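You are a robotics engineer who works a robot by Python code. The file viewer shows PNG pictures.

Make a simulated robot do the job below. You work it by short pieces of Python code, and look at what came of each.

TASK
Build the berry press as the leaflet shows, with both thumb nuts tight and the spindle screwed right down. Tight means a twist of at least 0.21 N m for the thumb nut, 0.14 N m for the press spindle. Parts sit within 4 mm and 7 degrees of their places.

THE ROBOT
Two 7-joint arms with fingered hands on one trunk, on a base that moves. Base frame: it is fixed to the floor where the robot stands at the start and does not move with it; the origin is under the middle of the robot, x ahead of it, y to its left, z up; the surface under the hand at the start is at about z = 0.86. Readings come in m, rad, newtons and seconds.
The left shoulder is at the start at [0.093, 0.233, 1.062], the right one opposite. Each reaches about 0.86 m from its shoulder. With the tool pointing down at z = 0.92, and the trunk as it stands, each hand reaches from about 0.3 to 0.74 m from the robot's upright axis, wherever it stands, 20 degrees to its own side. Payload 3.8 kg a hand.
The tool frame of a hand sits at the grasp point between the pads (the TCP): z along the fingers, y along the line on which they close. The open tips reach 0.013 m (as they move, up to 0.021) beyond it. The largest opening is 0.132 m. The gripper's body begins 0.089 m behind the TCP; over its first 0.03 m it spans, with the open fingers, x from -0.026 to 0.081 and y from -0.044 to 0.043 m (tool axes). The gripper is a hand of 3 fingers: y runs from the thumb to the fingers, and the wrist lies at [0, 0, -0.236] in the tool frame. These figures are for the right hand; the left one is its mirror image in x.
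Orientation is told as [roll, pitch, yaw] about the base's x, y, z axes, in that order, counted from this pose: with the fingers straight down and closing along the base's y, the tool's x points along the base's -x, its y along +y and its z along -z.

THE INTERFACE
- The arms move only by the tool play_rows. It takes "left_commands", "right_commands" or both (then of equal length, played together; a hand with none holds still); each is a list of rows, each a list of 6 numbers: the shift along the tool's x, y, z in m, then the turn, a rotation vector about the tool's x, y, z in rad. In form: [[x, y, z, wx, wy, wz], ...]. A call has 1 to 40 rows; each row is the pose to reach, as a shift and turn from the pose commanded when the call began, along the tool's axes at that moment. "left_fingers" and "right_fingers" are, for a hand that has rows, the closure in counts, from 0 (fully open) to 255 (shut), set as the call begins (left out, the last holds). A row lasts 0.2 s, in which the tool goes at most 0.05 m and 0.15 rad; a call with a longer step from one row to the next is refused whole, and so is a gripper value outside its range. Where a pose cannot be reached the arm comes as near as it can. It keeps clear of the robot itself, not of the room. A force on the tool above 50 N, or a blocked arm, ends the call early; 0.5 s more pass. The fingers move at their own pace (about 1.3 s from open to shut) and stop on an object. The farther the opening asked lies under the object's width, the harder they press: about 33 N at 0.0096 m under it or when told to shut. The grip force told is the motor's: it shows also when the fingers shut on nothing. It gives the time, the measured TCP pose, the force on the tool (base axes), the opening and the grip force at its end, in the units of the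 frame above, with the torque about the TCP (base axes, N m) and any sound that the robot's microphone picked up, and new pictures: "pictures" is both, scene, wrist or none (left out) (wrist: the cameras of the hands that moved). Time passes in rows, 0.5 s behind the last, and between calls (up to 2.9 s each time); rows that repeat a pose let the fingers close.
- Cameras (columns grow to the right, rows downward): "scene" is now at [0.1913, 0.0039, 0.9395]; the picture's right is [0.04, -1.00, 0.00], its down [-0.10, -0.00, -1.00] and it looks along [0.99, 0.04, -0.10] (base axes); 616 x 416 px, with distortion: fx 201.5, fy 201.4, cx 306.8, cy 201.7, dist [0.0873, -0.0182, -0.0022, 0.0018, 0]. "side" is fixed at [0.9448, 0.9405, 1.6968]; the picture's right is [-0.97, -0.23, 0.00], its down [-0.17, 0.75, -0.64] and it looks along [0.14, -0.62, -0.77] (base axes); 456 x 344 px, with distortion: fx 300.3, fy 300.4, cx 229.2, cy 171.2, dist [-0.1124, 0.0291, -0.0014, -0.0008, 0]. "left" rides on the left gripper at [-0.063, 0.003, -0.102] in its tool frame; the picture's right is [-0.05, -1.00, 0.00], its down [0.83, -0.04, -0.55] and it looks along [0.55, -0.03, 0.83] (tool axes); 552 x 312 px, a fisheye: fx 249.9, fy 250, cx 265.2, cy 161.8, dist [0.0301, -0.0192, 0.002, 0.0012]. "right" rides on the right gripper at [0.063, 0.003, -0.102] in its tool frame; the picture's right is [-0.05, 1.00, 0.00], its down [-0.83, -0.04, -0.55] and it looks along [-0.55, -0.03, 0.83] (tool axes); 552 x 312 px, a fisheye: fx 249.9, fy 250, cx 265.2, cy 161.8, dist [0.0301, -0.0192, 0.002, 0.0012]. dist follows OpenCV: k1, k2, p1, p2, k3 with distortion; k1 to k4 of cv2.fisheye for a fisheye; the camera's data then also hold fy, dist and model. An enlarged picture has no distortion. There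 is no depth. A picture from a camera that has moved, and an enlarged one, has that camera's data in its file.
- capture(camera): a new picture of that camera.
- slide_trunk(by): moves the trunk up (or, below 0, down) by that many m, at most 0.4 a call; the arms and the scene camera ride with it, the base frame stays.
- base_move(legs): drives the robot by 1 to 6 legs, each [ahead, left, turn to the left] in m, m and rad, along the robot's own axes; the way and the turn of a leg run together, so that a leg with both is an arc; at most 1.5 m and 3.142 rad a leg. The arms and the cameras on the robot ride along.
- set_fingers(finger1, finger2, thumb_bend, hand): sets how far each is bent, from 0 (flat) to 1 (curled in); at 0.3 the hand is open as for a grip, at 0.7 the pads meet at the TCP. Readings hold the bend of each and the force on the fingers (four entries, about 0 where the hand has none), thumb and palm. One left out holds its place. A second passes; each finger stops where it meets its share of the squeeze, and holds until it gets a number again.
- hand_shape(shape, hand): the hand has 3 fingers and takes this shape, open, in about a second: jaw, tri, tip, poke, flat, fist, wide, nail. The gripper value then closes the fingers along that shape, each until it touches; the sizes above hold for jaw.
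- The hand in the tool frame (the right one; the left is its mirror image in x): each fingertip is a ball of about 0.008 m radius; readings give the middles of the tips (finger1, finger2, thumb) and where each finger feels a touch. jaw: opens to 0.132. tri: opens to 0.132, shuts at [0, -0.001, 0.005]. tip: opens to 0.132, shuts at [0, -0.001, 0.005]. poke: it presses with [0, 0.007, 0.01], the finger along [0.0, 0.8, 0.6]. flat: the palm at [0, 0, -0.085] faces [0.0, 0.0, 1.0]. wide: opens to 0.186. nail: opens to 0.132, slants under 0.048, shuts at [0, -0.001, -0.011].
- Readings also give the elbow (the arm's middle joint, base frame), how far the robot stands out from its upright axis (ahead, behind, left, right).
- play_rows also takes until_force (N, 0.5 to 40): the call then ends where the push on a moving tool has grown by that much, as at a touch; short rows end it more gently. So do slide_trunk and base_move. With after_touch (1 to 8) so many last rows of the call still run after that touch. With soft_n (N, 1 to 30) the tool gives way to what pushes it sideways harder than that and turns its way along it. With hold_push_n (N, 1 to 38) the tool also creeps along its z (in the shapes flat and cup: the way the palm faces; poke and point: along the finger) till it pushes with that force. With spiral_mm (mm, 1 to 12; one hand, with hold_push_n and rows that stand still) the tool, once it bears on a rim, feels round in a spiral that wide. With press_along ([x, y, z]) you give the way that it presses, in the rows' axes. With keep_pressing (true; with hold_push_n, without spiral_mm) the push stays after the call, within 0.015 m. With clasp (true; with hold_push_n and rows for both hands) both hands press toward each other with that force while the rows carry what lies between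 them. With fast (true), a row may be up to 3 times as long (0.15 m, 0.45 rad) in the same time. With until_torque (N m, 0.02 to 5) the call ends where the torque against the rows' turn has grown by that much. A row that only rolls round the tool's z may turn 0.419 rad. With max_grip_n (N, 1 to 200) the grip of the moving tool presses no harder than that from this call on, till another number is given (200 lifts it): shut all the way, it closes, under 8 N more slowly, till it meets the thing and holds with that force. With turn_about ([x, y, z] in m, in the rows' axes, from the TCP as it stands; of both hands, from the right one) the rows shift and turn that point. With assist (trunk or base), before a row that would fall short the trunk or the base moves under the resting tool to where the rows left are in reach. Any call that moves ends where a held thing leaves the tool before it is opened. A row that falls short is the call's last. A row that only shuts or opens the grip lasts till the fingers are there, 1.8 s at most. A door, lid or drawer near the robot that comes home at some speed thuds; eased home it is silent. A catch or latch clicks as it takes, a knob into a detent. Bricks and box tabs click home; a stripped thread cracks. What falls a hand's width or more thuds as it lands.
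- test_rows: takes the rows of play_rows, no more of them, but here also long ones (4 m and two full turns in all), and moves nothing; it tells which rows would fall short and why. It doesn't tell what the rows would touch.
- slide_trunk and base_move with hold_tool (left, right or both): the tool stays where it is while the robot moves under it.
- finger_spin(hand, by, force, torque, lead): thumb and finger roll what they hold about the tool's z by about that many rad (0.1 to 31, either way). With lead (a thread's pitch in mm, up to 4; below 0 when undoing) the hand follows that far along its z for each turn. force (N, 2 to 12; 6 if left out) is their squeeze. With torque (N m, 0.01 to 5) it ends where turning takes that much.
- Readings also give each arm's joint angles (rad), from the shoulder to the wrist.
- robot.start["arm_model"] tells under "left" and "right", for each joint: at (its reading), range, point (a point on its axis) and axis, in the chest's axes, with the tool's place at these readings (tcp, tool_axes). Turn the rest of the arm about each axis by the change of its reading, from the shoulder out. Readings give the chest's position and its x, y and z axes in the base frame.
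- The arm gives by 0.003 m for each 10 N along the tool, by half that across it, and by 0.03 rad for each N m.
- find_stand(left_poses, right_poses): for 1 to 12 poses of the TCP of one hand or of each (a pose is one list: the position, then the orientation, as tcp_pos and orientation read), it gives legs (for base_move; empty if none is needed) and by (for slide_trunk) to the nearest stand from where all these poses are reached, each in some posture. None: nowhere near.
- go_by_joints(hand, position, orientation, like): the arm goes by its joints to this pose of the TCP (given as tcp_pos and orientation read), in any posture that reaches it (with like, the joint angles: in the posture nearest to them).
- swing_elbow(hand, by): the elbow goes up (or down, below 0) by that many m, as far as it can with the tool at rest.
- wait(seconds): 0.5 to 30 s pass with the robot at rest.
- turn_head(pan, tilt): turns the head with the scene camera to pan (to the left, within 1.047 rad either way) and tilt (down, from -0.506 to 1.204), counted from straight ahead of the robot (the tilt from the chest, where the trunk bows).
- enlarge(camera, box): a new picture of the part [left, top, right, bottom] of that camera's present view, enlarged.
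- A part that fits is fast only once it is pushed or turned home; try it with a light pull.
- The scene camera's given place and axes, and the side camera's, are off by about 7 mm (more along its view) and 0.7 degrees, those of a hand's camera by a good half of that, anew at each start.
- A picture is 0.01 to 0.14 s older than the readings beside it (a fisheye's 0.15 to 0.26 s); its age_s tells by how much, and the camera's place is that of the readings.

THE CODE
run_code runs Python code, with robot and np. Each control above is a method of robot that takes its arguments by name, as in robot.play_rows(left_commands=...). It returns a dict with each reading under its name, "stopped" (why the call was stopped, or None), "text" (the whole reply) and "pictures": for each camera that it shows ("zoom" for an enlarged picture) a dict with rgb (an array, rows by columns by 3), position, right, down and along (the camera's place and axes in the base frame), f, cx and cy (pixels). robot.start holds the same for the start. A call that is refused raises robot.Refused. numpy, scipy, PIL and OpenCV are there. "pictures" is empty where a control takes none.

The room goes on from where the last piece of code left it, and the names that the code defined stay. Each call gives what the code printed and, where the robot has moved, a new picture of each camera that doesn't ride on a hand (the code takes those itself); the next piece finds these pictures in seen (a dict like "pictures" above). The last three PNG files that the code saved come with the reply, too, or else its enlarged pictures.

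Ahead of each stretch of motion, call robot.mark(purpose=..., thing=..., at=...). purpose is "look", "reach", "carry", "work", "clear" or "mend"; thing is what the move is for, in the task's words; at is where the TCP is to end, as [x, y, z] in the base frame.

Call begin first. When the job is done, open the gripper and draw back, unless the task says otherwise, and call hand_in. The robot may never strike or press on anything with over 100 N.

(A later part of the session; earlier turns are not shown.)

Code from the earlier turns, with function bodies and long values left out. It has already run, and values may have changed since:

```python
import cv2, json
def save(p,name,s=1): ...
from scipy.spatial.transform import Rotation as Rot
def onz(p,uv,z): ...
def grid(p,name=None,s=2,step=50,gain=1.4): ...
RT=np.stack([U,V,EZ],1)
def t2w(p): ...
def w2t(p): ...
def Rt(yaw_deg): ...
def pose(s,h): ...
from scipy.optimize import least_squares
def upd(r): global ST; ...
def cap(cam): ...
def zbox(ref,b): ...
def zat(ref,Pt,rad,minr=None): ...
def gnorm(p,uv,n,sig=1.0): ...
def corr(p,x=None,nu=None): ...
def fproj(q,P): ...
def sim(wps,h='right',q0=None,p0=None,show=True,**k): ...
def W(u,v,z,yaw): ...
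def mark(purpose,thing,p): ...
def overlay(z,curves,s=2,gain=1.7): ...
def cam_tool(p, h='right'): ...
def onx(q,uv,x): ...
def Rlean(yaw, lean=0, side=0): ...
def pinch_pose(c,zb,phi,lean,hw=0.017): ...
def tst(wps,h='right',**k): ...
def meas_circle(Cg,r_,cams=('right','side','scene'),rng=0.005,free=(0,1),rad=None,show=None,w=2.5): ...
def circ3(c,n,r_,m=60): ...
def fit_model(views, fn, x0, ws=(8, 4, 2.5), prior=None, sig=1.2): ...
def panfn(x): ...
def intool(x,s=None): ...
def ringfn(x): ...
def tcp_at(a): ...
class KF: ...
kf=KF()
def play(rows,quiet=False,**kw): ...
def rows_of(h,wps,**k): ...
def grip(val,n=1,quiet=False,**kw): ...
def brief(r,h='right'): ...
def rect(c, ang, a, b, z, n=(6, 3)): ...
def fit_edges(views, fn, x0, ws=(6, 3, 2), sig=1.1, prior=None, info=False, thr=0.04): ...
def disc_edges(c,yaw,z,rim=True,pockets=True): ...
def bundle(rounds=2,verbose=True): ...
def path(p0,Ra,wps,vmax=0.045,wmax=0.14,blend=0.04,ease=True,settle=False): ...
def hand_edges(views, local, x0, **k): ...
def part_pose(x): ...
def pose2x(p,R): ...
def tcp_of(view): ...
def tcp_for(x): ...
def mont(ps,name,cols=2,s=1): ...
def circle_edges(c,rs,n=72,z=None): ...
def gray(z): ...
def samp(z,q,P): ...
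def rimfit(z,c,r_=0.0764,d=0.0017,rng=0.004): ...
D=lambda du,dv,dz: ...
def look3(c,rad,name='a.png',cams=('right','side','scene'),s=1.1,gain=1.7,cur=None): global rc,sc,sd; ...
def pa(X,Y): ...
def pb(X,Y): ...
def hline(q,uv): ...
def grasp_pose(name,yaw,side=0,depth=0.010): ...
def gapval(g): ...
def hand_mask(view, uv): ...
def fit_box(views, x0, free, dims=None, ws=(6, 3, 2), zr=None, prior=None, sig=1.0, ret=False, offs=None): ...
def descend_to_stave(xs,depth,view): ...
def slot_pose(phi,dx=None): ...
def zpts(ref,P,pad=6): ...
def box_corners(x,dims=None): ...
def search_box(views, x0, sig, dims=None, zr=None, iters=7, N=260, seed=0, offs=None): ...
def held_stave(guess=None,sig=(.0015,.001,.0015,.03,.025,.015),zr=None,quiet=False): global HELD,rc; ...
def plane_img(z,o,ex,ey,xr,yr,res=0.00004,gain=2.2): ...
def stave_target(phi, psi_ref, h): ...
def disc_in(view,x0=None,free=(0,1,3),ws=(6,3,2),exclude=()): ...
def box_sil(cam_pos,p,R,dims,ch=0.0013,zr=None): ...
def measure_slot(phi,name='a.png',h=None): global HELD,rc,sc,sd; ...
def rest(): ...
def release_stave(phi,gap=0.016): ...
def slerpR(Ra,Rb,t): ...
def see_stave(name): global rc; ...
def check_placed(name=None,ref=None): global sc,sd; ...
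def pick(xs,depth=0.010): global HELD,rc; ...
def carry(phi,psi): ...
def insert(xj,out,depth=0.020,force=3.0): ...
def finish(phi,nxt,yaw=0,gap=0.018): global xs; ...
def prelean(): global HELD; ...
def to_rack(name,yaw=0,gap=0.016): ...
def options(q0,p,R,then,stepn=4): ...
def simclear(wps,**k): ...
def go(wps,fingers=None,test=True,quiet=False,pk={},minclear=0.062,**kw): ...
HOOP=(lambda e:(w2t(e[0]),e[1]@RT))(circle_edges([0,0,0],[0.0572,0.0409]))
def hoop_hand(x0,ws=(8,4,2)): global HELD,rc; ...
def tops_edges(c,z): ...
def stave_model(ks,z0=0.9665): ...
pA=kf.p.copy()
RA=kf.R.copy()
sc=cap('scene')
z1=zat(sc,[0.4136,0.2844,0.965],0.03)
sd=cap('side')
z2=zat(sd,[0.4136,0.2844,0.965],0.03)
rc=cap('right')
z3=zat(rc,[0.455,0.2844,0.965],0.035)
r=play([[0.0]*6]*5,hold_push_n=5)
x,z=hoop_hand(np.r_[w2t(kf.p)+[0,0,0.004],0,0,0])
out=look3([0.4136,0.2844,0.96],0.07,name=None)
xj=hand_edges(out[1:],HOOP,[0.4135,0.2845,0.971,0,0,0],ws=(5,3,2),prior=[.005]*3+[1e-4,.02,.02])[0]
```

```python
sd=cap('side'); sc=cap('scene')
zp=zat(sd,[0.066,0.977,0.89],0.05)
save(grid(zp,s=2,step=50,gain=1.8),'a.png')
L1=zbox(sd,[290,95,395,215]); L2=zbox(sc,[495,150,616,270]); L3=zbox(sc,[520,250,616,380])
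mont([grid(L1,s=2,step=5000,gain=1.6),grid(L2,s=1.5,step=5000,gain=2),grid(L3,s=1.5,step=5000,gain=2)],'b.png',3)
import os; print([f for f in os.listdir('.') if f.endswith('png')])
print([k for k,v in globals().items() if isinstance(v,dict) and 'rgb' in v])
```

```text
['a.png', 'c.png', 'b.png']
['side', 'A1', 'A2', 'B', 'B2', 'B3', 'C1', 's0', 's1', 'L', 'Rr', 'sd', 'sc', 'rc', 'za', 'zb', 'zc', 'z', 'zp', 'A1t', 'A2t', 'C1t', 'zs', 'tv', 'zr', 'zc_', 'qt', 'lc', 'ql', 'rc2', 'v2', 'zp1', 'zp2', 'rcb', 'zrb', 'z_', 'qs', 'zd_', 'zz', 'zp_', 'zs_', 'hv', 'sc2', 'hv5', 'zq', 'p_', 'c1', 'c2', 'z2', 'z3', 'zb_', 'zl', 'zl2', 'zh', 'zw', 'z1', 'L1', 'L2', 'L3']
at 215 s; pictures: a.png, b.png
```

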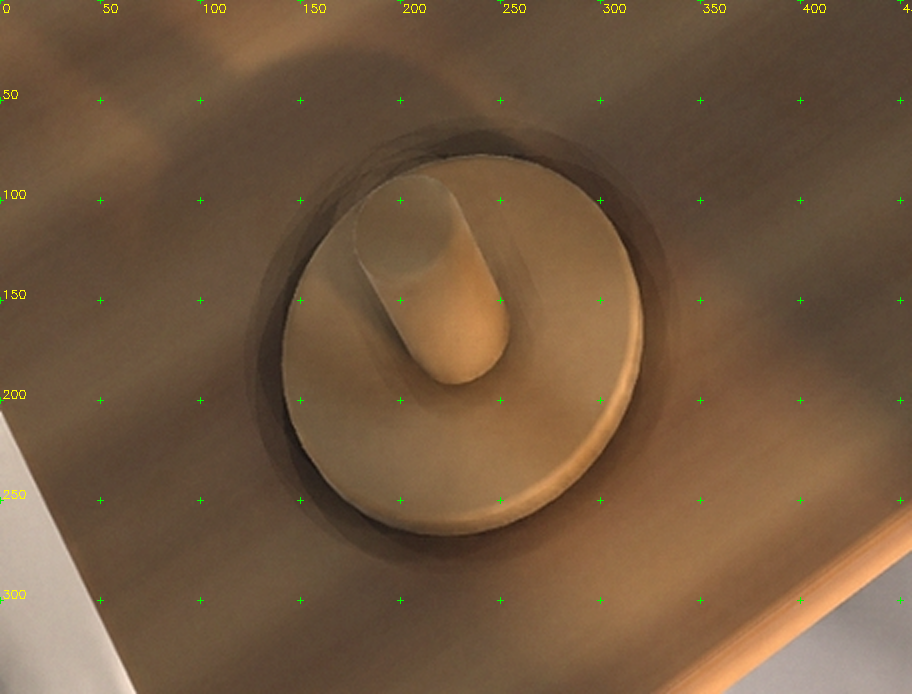

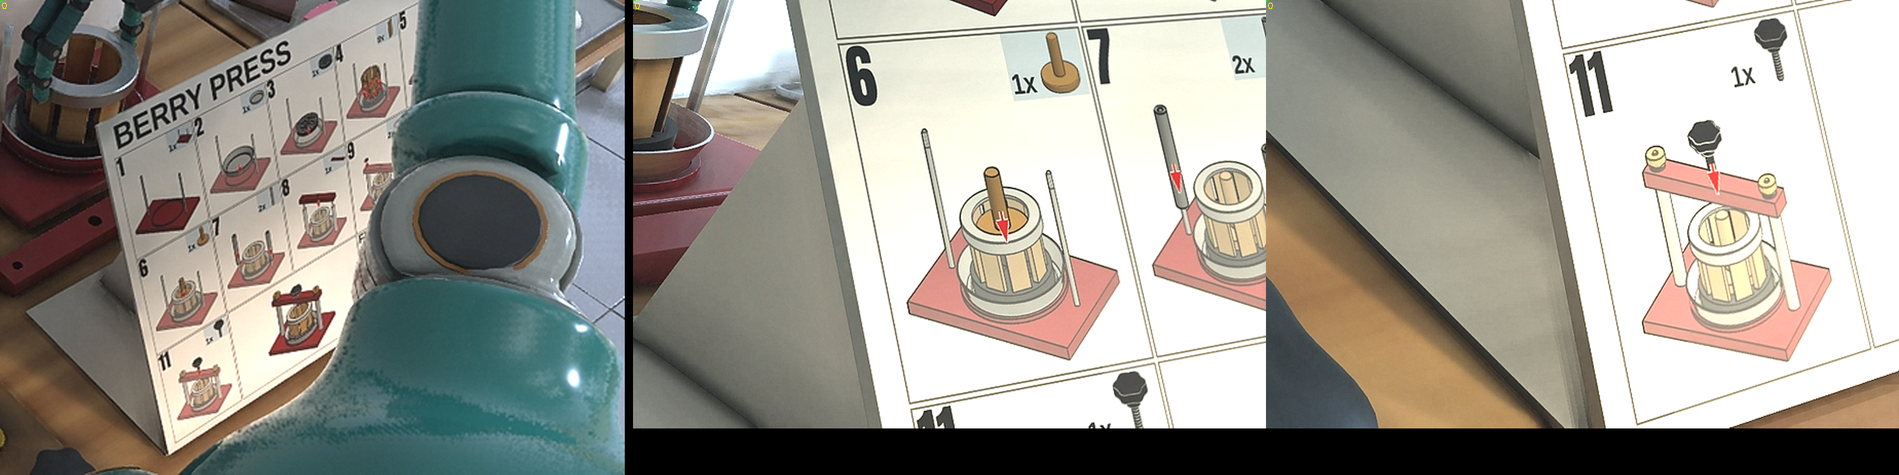

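```python
def cyl_sil(cam,c,r_,z0,z1,n=8):
    # silhouette lines of an upright cylinder (table coords centre c) seen from world point cam
    cw=t2w([c[0],c[1],0]); d=cam[:2]-cw[:2]; L=np.linalg.norm(d); a=np.arctan2(d[1],d[0]); b=np.arccos(min(r_/L,1))
    P=[[cw[0]+r_*np.cos(a+s*b),cw[1]+r_*np.sin(a+s*b),zz] for s in(-1,1) for zz in np.linspace(z0,z1,n)]
    return np.array(P),np.tile([0,0,1.],(2*n,1))
def arc_edges(cam,c,r_,zz,near=True,n=24,half=1.4):
    cw=t2w([c[0],c[1],0]); d=cam[:2]-cw[:2]; a=np.arctan2(d[1],d[0])+(0 if near else np.pi); t=a+np.linspace(-half,half,n)
    return np.c_[cw[0]+r_*np.cos(t),cw[1]+r_*np.sin(t),np.full(n,zz)],np.c_[-np.sin(t),np.cos(t),0*t]
def cat(*E): return np.vstack([e[0] for e in E]),np.vstack([e[1] for e in E])
def plunger_model(cam,zb=0.86):
    def fn(x):
        c=x[:2]; return cat(arc_edges(cam,c,x[2],zb),arc_edges(cam,c,x[2],zb+x[3],False),arc_edges(cam,c,x[4],zb+x[3],True,12),arc_edges(cam,c,x[4],zb+x[5],False,12),cyl_sil(cam,c,x[4],zb+x[3]+0.005,zb+x[5]-0.005))
    return fn
q=corr(zp); 
print(w2t(onz(q,[[228,163]],0.872)[0]),w2t(onz(q,[[202,113]],0.935)[0]),w2t(onz(q,[[202,113]],0.945)[0]))
fn=plunger_model(q['position'])
c0=w2t(onz(q,[[228,165]],0.872)[0])
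best=None
for ht in (0.07,0.075,0.08,0.085):
    xx,res,n=fit_edges([zp],fn,[c0[0],c0[1],0.038,0.012,0.011,ht],ws=(6,3,2),thr=0.02); print(xx,res,n)
    if best is None or res<best[1]: best=(xx,res)
xx=best[0]
save(overlay(zp,[fn(xx)[0]],2.5),'a.png')
```

```text
[0.0745 0.9772 0.872 ] [0.0761 0.9774 0.935 ] [0.0722 0.9775 0.945 ]
[0.0733 0.9772 0.0388 0.0115 0.011  0.0813] 0.121 86
[0.0733 0.9772 0.0388 0.0115 0.011  0.0811] 0.126 86
[0.0733 0.9772 0.0388 0.0115 0.011  0.081 ] 0.12 86
[0.0733 0.9772 0.0388 0.0116 0.011  0.0811] 0.127 86
at 215 s; pictures: a.png
```

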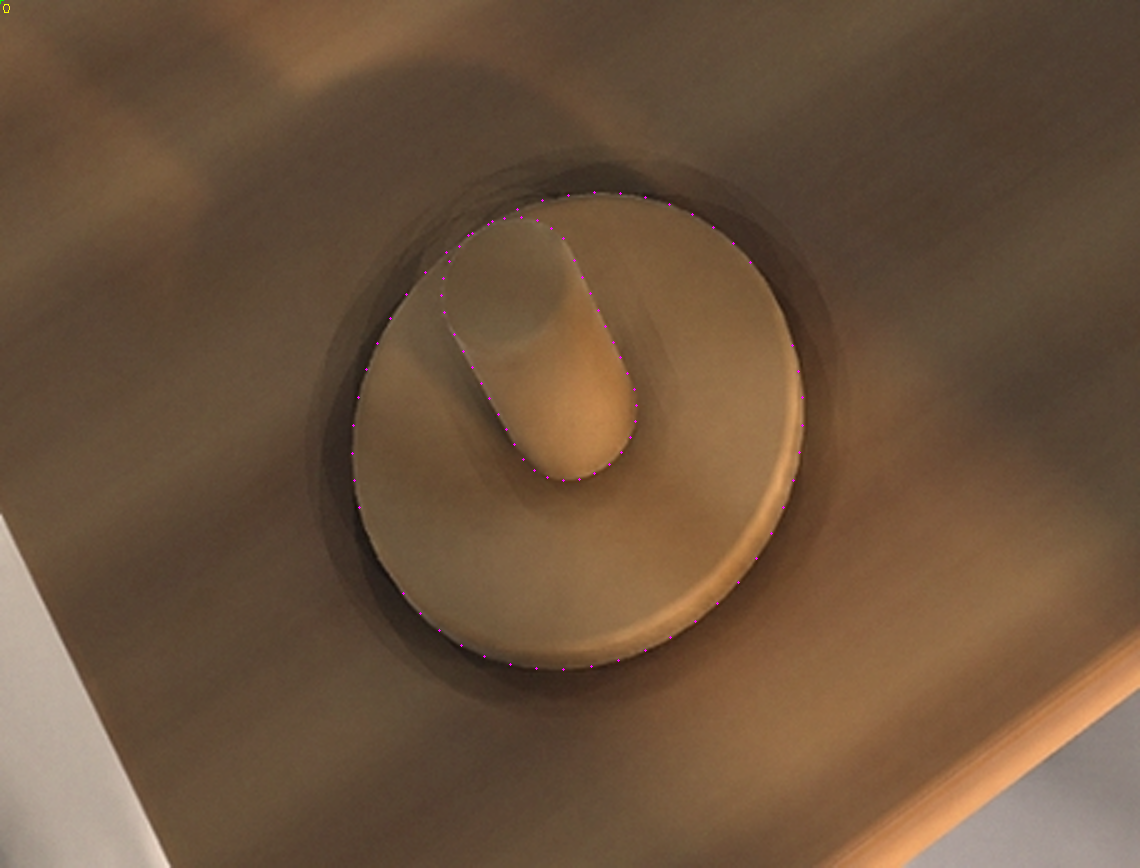

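```python
PLG=np.array([0.0733,0.9772]); 
pn=w2t(kf.p)
for yw in (20,30,45,60):
    wps=[W(pn[0],pn[1],1.10,0),W(0.34,0.66,1.10,yw*0.45),W(PLG[0],PLG[1],1.04,yw),W(PLG[0],PLG[1],0.975,yw)]
    pk=dict(vmax=0.045,blend=0.04,settle=True)
    print(yw,len(rows_of('right',wps,**pk)),tst(wps,**pk)); qe=sim(wps,**pk)
    print('   to grasp',tst(wps+[W(PLG[0],PLG[1],0.93,yw)],**pk))
    back=[W(PLG[0],PLG[1],1.06,yw),W(0.34,0.66,1.17,yw*0.45),W(0.4134,0.2850,1.17,0),W(0.4134,0.2850,1.06,0)]
    sim(back,q0=qe)
```

```text
20 25 every row is in reach
sim: min clear 0.140 end clear 0.220 maxerr 0.0000 elbow z 1.274 [ 1.99  0.14 -1.56  1.27  1.9  -1.33  0.03]
   to grasp every row is in reach
sim: min clear 0.166 end clear 0.168 maxerr 0.0000 elbow z 1.295 [ 1.71  1.85 -1.66  1.42  1.88 -1.54 -1.21]
30 25 every row is in reach
sim: min clear 0.140 end clear 0.219 maxerr 0.0000 elbow z 1.272 [ 1.98  0.14 -1.55  1.27  1.89 -1.34 -0.14]
   to grasp every row is in reach
sim: min clear 0.166 end clear 0.168 maxerr 0.0000 elbow z 1.295 [ 1.71  1.85 -1.67  1.42  1.88 -1.54 -1.21]
45 25 every row is in reach
sim: min clear 0.140 end clear 0.218 maxerr 0.0000 elbow z 1.269 [ 1.97  0.14 -1.53  1.27  1.88 -1.35 -0.4 ]
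   to grasp every row is in reach
sim: min clear 0.166 end clear 0.168 maxerr 0.0000 elbow z 1.295 [ 1.72  1.85 -1.67  1.42  1.88 -1.54 -1.21]
60 25 every row is in reach
sim: min clear 0.140 end clear 0.217 maxerr 0.0000 elbow z 1.266 [ 1.96  0.14 -1.52  1.27  1.86 -1.36 -0.66]
   to grasp every row is in reach
sim: min clear 0.166 end clear 0.168 maxerr 0.0000 elbow z 1.296 [ 1.72  1.85 -1.68  1.42  1.88 -1.54 -1.21]
at 215 s; pictures: scene, side
```

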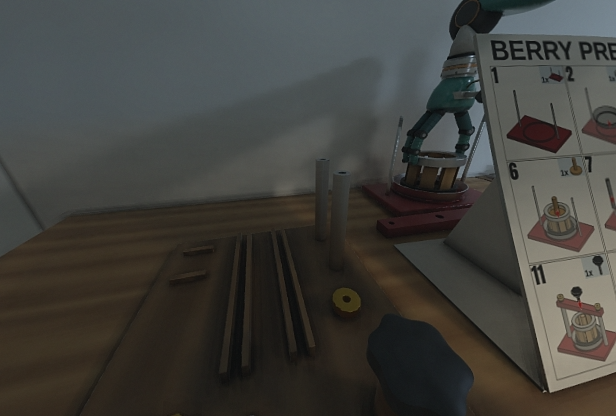

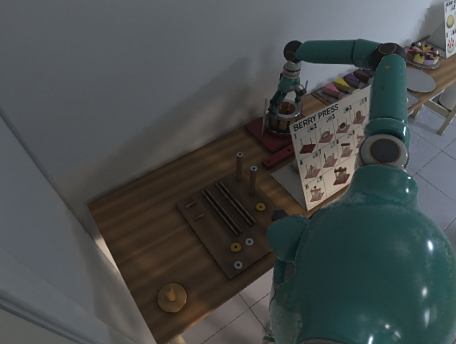

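```python
mark('clear','hoop',[0.4134,0.2845,1.10])
r=upd(robot.hand_shape(shape='jaw',hand='right')); SHAPE='jaw'; kf.reset(r); brief(r); print(r['right_fingertips'])
assert r['right_finger_gap']>0.125
pn=w2t(kf.p)
mark('reach','plunger',[PLG[0],PLG[1],0.935])
wps=[W(pn[0],pn[1],1.11,0),W(0.34,0.66,1.11,20),W(PLG[0],PLG[1],1.04,45),W(PLG[0],PLG[1],0.985,45)]
r=go(wps,pk=dict(vmax=0.045,blend=0.04,settle=True)); r=rest()
out=look3([PLG[0],PLG[1],0.90],0.06,name=None,cams=('right','side'))
zh=out[0]; q=corr(zh); fn=plunger_model(q['position'],0.859)
xx,res,n=fit_edges([zh],fn,[PLG[0],PLG[1],0.0388,0.0115,0.011,0.081],ws=(10,5,2),thr=0.02); print(xx,res,n,'tcp of view',w2t(tcp_of(rc)[0]))
sc=cap('scene'); zc=zat(sc,[0.4136,0.2844,0.95],0.06)
mont([overlay(zh,[fn(xx)[0]],1.5),overlay(zc,[],1.5)],'a.png',2)
xj=hand_edges([zc,zat(sd,[0.4136,0.2844,0.95],0.06)],HOOP,[0.4135,0.2845,0.971,0,0,0],ws=(5,3,2),prior=[.005]*3+[1e-4,.02,.02])[0]; print('hoop',xj)
```

```text
t=216.3 tcp [0.413  0.2839 0.9636] ori [-0.1  0.2 -0.4] F [ 0.5 -0.1 -0.6] Tq [-0.01 -0.01  0.01] gap 0.1292 grip 0.1 elb z 1.284 q7 -1.20 leaf 0.128
[[0.0119, 0.0744, 0.0056], [-0.0127, 0.0735, 0.0057], [0.0001, -0.0734, 0.0043]]
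   KF reset [-0.0049 -0.0014  0.0008 -0.0016 -0.0071  0.0061]
t=221.6 tcp [0.0705 0.9729 0.9858] ori [-0.1 -0.4 45.3] F [ 0.1  0.1 -1.3] Tq [ 0.01 -0.    0.03] gap 0.1313 grip 0.2 elb z 1.277 q7 -0.39 leaf 0.218
   cmdT [0.0705 0.9729 0.9858] innov mm [-2.8 -4.3  0.8] mrad [ 3.6 -6.4  6.1]
[0.0733 0.9773 0.0398 0.0084 0.0111 0.0803] 0.08 79 tcp of view [0.0701 0.9732 0.9851]
hoop (array([ 0.4134,  0.2851,  0.9704, -0.    ,  0.    ,  0.0009]), 0.1, 256)
at 222 s; pictures: scene, side, a.png
```

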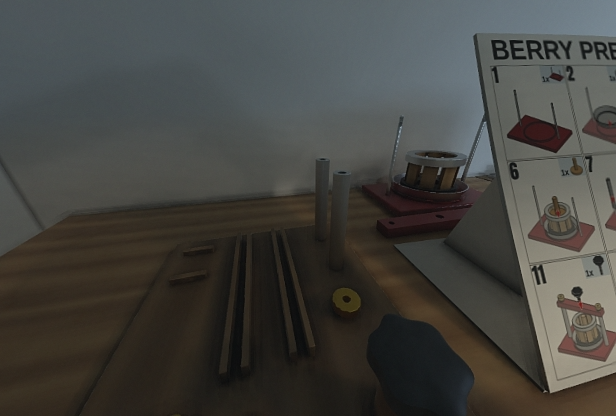

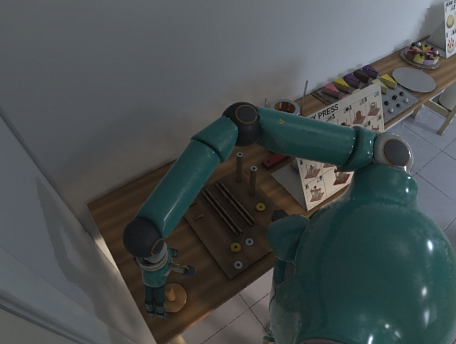

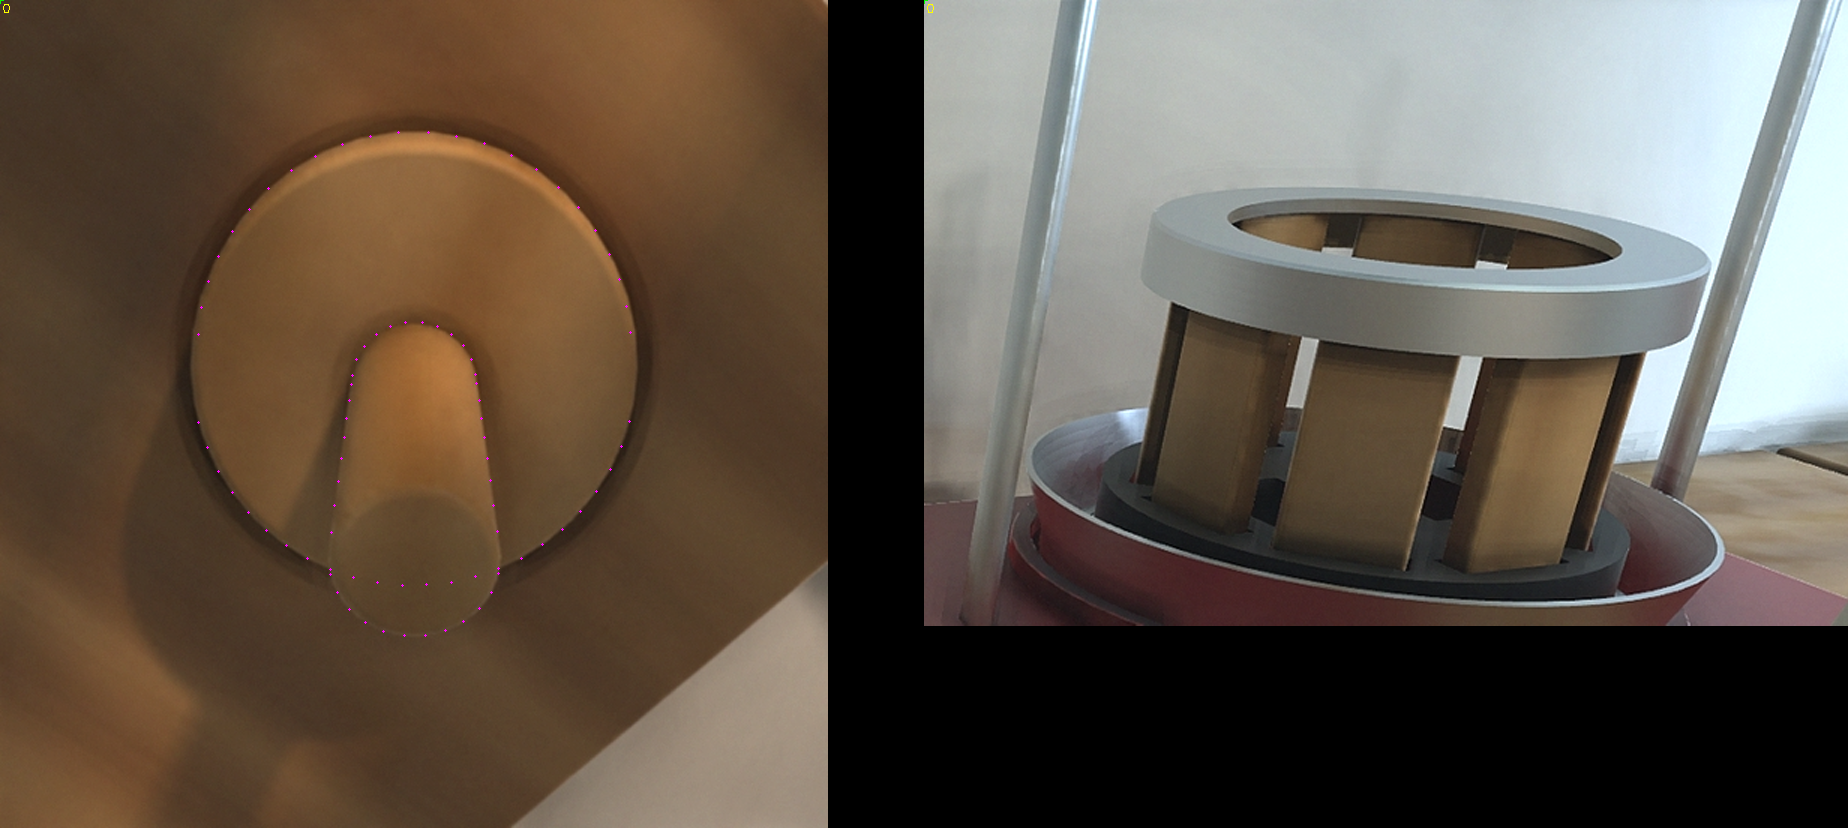

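```python
Rg=Rt(45); off=w2t(kf.p)-w2t(tcp_of(rc)[0])
tgt=t2w([xx[0]+off[0]*0.5,xx[1]+off[1]*0.5,0.934])-0.0017*Rg[:,1]
r=go([(tgt+[0,0,0.025],Rg),(tgt,Rg)],fingers=gapval(0.036),pk=dict(vmax=0.014,blend=0.01,settle=True))
rc=cap('right'); zA=zat(rc,[xx[0],xx[1],0.92],0.06)
r=grip(gapval(0.006),max_grip_n=12); print(r['right_touch'])
rc=cap('right'); zB=zat(rc,[xx[0],xx[1],0.92],0.06)
mont([overlay(zA,[],1.5),overlay(zB,[],1.5)],'a.png',2)
```

```text
t=223.9 tcp [0.0744 0.977  0.9336] ori [ 0.3  0.1 45.2] F [ 0.   0.6 -0.3] Tq [ 0.01 -0.    0.01] gap 0.0406 grip 5.4 elb z 1.241 q7 -0.40 leaf 0.209
   cmdT [0.0746 0.9763 0.9339] innov mm [-0.4  1.1 -0.4] mrad [2.8 4.2 3.1]
grip: stop None gap 0.0146 N 12.6 tips [[0.0114, 0.0126, 0.0048], [-0.0116, 0.0121, 0.0044], [-0.0001, -0.0177, 0.0028]] ff [6.0, 4.6, 0.1, 0.0, 10.3, 0.0] bend [0.67, 0.68, 0.65] F [ 0.  -0.6  0.7]
[[0.008, 0.0095, 0.0046], [-0.0066, 0.0073, 0.0046], [0.0005, -0.0106, 0.0038]]
at 225 s; pictures: scene, side, a.png
```

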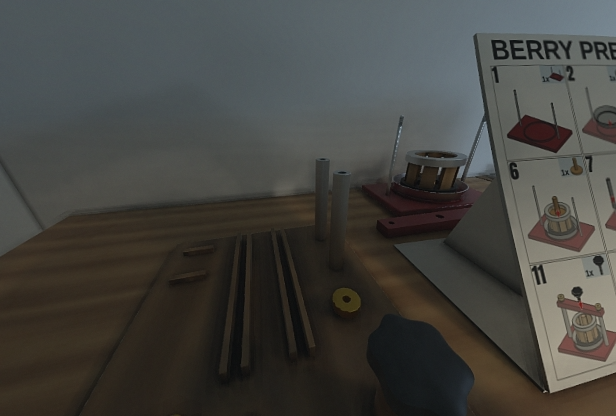

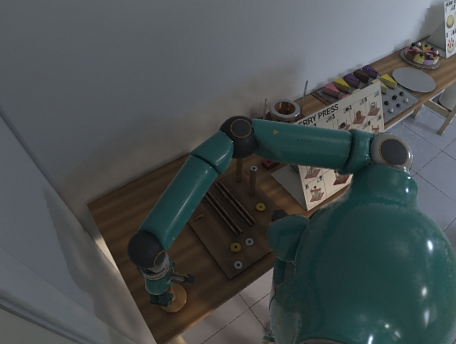

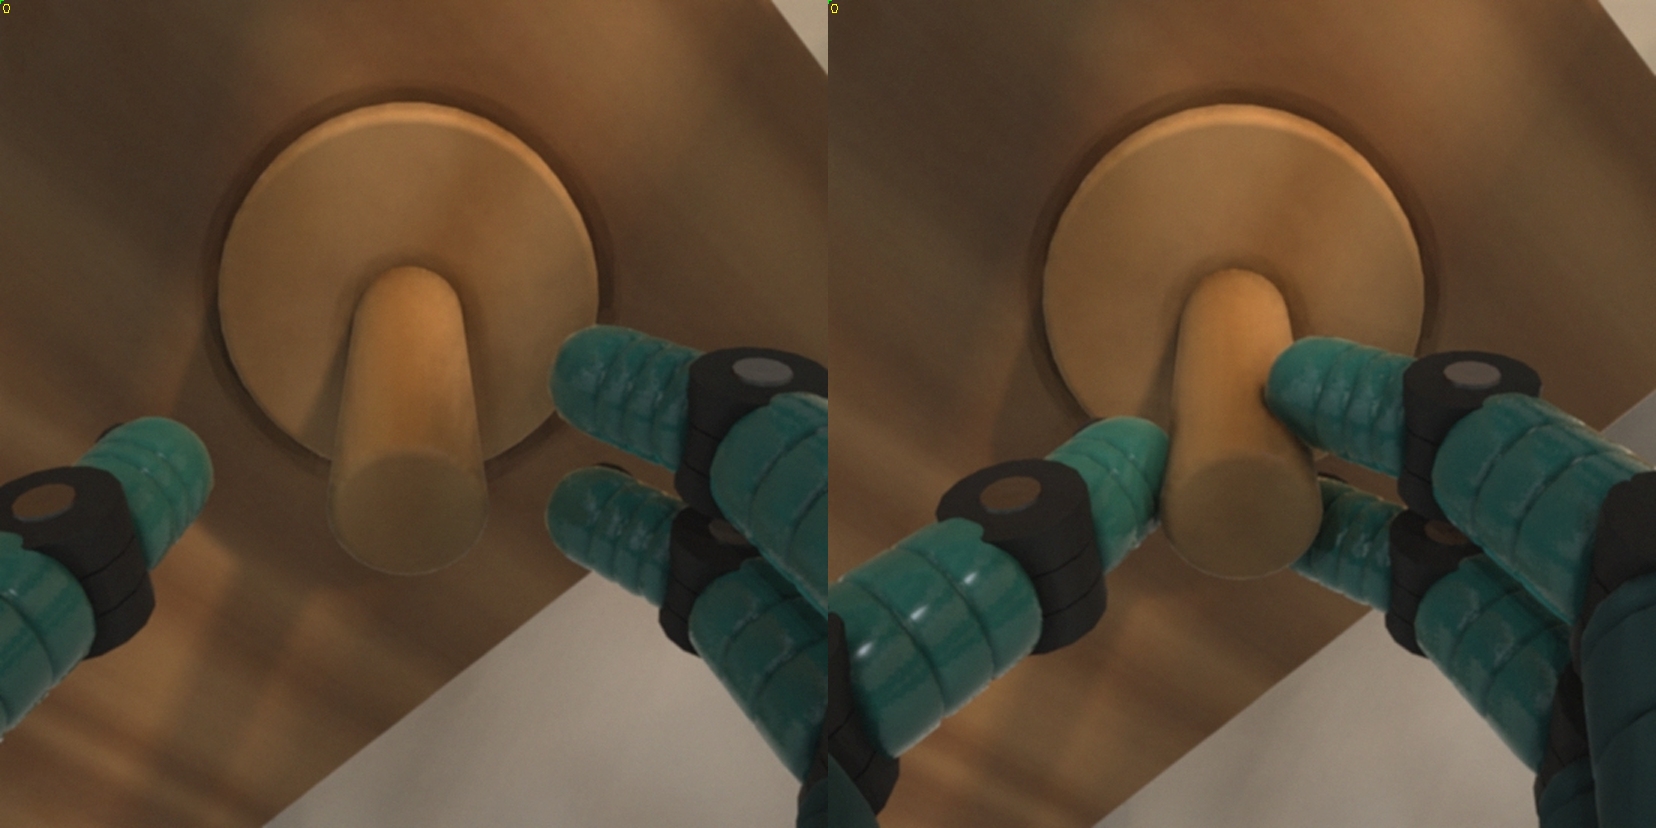

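```python
pn=w2t(kf.p); HC=np.array([0.4134,0.2851])
mark('carry','plunger',[HC[0],HC[1],0.977])
wps=[W(pn[0],pn[1],1.03,45),W(0.33,0.68,1.16,20),W(HC[0],HC[1],1.16,0),W(HC[0],HC[1],1.053,0)]
pk=dict(vmax=0.042,blend=0.04,settle=True); sim(wps,**pk)
r=go(wps,pk=pk); r=rest(); print(r['right_mean force'],r['right_touch'])
out=look3([HC[0],HC[1],1.0],0.075,name=None)
mont([overlay(o,[],1.3) for o in out],'a.png',3)
save(overlay(out[0],[],2),'b.png')
```

```text
sim: min clear 0.160 end clear 0.165 maxerr 0.0000 elbow z 1.294 [ 1.69  1.85 -1.66  1.43  1.88 -1.53 -1.21]
t=231.4 tcp [0.4117 0.2866 1.0561] ori [-0.2  0.2 -0.1] F [ 0.3 -0.2 -0.2] Tq [ 0.02 -0.02 -0.02] gap 0.0141 grip 12.5 elb z 1.294 q7 -1.20 leaf 0.164
   cmdT [0.4126 0.2854 1.0547] innov mm [-1.7  1.5  3.1] mrad [-4.   4.  -2.5]
[-0.4, 0.06, -0.71] [[0.0086, 0.008, 0.0057], [-0.0082, 0.0088, 0.0058], [0.0013, -0.0105, 0.003]]
at 232 s; pictures: scene, side, a.png, b.png
```

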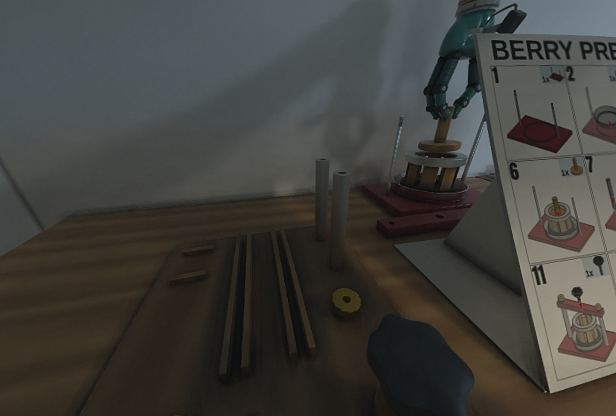

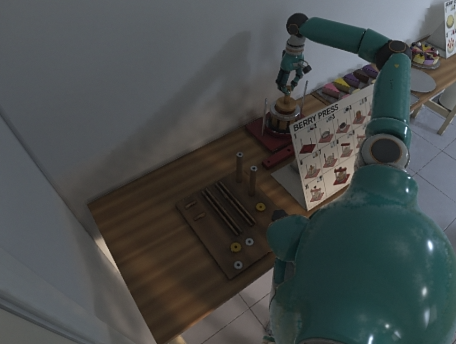

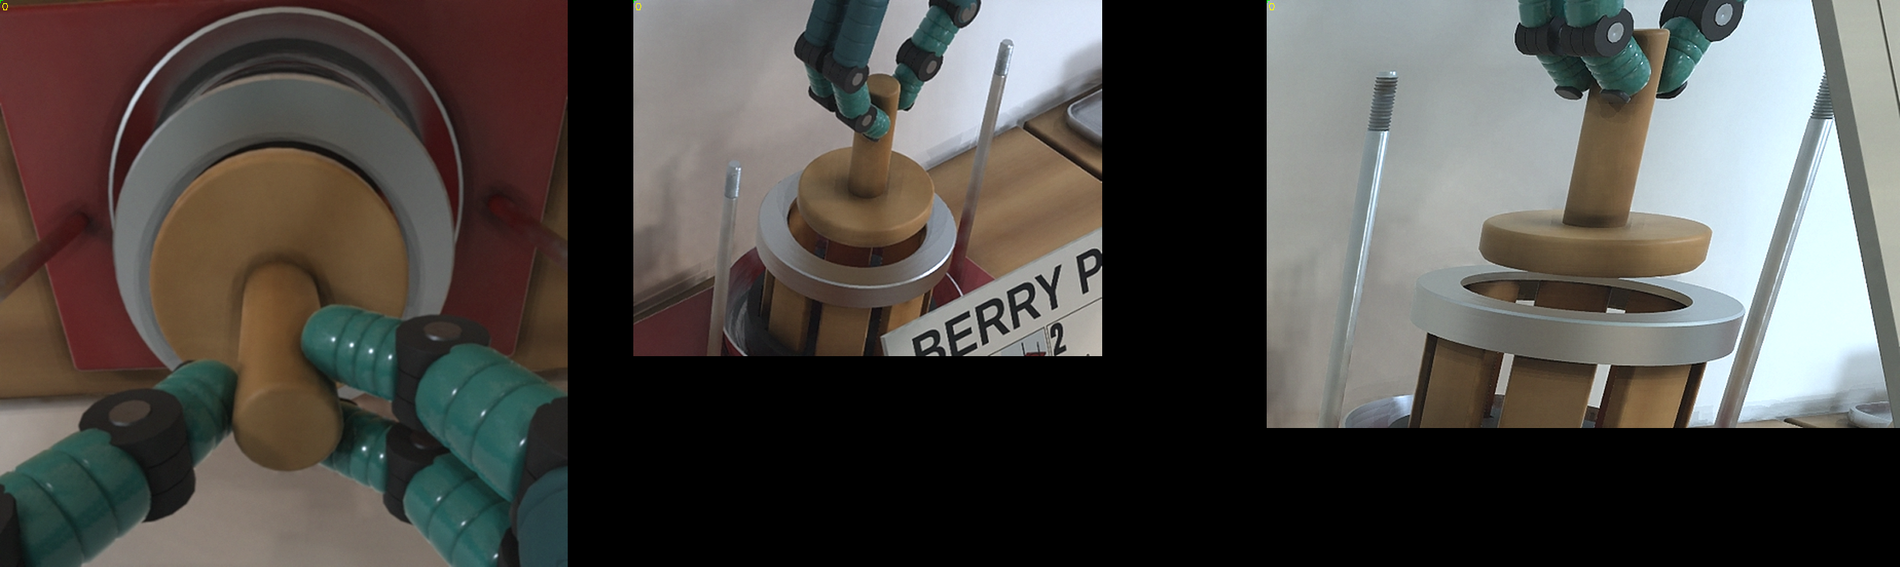

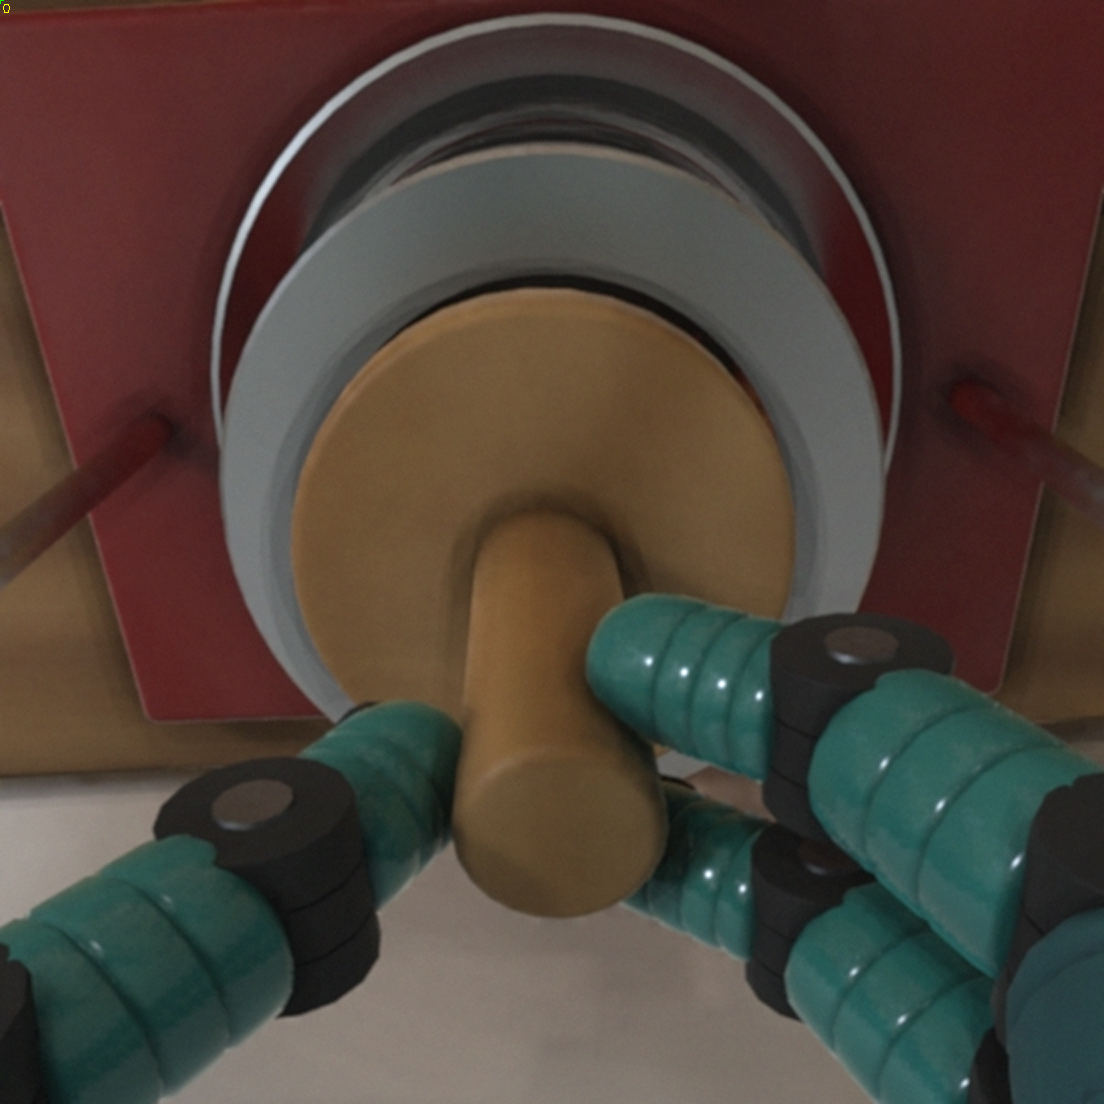

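```python
def cyl_local(C,r_,h0,h1,rho=0.001,top=True,bot=True,nl=8,na=48,lines=None):
    # silhouette of a rounded cylinder along local z seen from local camera position C
    P=[];T=[]
    L=np.hypot(C[0],C[1]); a=np.arctan2(C[1],C[0])
    if L>r_ and nl:
        b=np.arccos(r_/L); l0,l1=lines or (h0+rho+0.001,h1-rho-0.001)
        for s in(-1,1):
            for h in np.linspace(l0,l1,nl): P.append([r_*np.cos(a+s*b),r_*np.sin(a+s*b),h]); T.append([0,0,1])
    for on,hc,sg in((top,h1-rho,1),(bot,h0+rho,-1)):
        if not on: continue
        for t in np.linspace(0,2*np.pi,na,endpoint=False):
            e=np.array([np.cos(t),np.sin(t),0]); c=e*(r_-rho)+[0,0,hc]; d=c-C; dr=d@e; dz=d[2]
            n=np.array([dz,-dr]); n/=np.linalg.norm(n); n*=np.sign(n[0])
            if n[1]*sg>0.03: P.append(c+rho*(n[0]*e+[0,0,n[1]])); T.append([-e[1],e[0],0])
    return np.array(P,float).reshape(-1,3),np.array(T,float).reshape(-1,3)
def pose5(x): return t2w(x[:3]),RT@Rot.from_rotvec([x[3],x[4],0]).as_matrix()
def fit_multi(mk,views,x0,prior,ws=(6,3,2),sig=1.1,thr=0.03,wts=None):
    # mk(view,x)-> fn(x)-> (points,tangents) world
    x=np.array(x0,float)
    for w in ws:
        A=[]
        for i,z in enumerate(views):
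            fn=mk(z,x); P,Tg=fn(x); q=corr(z); s=np.linalg.norm(P.mean(0)-q['position'])/z['f']*1000
            uv=fproj(q,P); tt=fproj(q,P+Tg*1e-4)-uv; n=np.c_[tt[:,1],-tt[:,0]]; n/=np.linalg.norm(n,axis=1,keepdims=True)
            t=np.arange(-w,w+.01,0.25); g=gnorm(z,uv[:,None]+t[None,:,None]*n[:,None],n[:,None],sig); k=g.argmax(1)
            e=uv+t[k][:,None]*n; Hh,Ww=z['rgb'].shape[:2]
            ok=(k>0)&(k<len(t)-1)&(g.max(1)>thr)&(e[:,0]>2)&(e[:,0]<Ww-3)&(e[:,1]>2)&(e[:,1]<Hh-3)&~greenish(z,uv)
            A.append((q,fn,ok,e[ok],n[ok],s*(1 if wts is None else wts[i])))
        sm=np.mean([a[5] for a in A])
        def f(x): return np.concatenate([((fproj(q,fn(x)[0][ok])-e)*n).sum(1)*s for q,fn,ok,e,n,s in A]+[(x-np.array(x0))/np.array(prior)*0.2])
        o=least_squares(f,x,loss='cauchy',f_scale=max(0.12,w*sm/3),x_scale=0.001); x=o.x
    return x,round(float(np.median(np.abs(o.fun))),3),[int(a[2].sum()) for a in A]
def greenish(z,uv,dil=5):
    if '_gm' not in z:
        im=cv2.GaussianBlur(np.asarray(z['rgb']).astype(np.float32),(0,0),1.5)
        m=(im[...,1]>im[...,0]*1.45+2)&(im[...,2]>im[...,0]*1.25)
        z['_gm']=cv2.dilate(m.astype(np.uint8),np.ones((2*dil+1,2*dil+1),np.uint8))>0
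    Hh,Ww=z['_gm'].shape; i=np.clip(np.round(uv).astype(int),0,[Ww-1,Hh-1]); return z['_gm'][i[:,1],i[:,0]]
def mk_rev(parts):
    def mk(z,x):
        p,R=pose5(x); C=R.T@(corr(z)['position']-p); Pl,Tl=cat(*[cyl_local(C,*a,**k) for a,k in parts])
        def fn(y):
            p,R=pose5(y); return p+Pl@R.T,Tl@R.T
        return fn
    return mk
PLM=mk_rev([((0.0398,0,0.012,0.002),dict(nl=2)),((0.011,0.012,0.082,0.0015),dict(bot=False,lines=(0.025,0.078),na=24))])
zh,zs,zc=out
x0=[0.4117,0.2855,0.982,0,0]; pr=[.005]*3+[.1,.1]
res={}
for nm,vs in (('hand',[zh]),('side',[zs]),('scene',[zc]),('fixed',[zs,zc])):
    res[nm]=fit_multi(PLM,vs,x0,pr,ws=(12,6,3,2)); print(nm,res[nm][0],np.degrees(res[nm][0][3:]).round(2),res[nm][1:])
mont([overlay(zh,[PLM(zh,res['hand'][0])(res['hand'][0])[0]],1.5)]+[overlay(z_,[PLM(z_,res['fixed'][0])(res['fixed'][0])[0]],1.5) for z_ in (zs,zc)],'a.png',2)
print('hoop hand',hand_edges([zh],HOOP,[0.4134,0.2851,0.9692,0,0,0],ws=(8,4,2),prior=[.005]*3+[1e-4,.002,.002])[0])
print('hoop fixed',hand_edges([zs,zc],HOOP,[0.4134,0.2851,0.9704,0,0,0],ws=(4,2),prior=[.005]*3+[1e-4,.002,.002])[0])
```

```text
hand [ 0.4106  0.2837  0.9808 -0.0352  0.0278] [-2.02  1.59] (0.095, [54])
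side [ 0.4265  0.2674  0.9677 -0.0543 -0.0134] [-3.11 -0.77] (0.151, [60])
scene [ 0.4193  0.2764  0.9828 -0.0606 -0.0187] [-3.47 -1.07] (0.25, [70])
fixed [ 0.4129  0.283   0.9841 -0.0517 -0.013 ] [-2.96 -0.74] (0.22, [54, 59])
hoop hand (array([ 0.4121,  0.2843,  0.9756, -0.    ,  0.0796,  0.0848]), 0.189, 83)
hoop fixed (array([ 0.4133,  0.2853,  0.9704, -0.    , -0.0002,  0.0001]), 0.159, 212)
at 232 s; pictures: a.png
```

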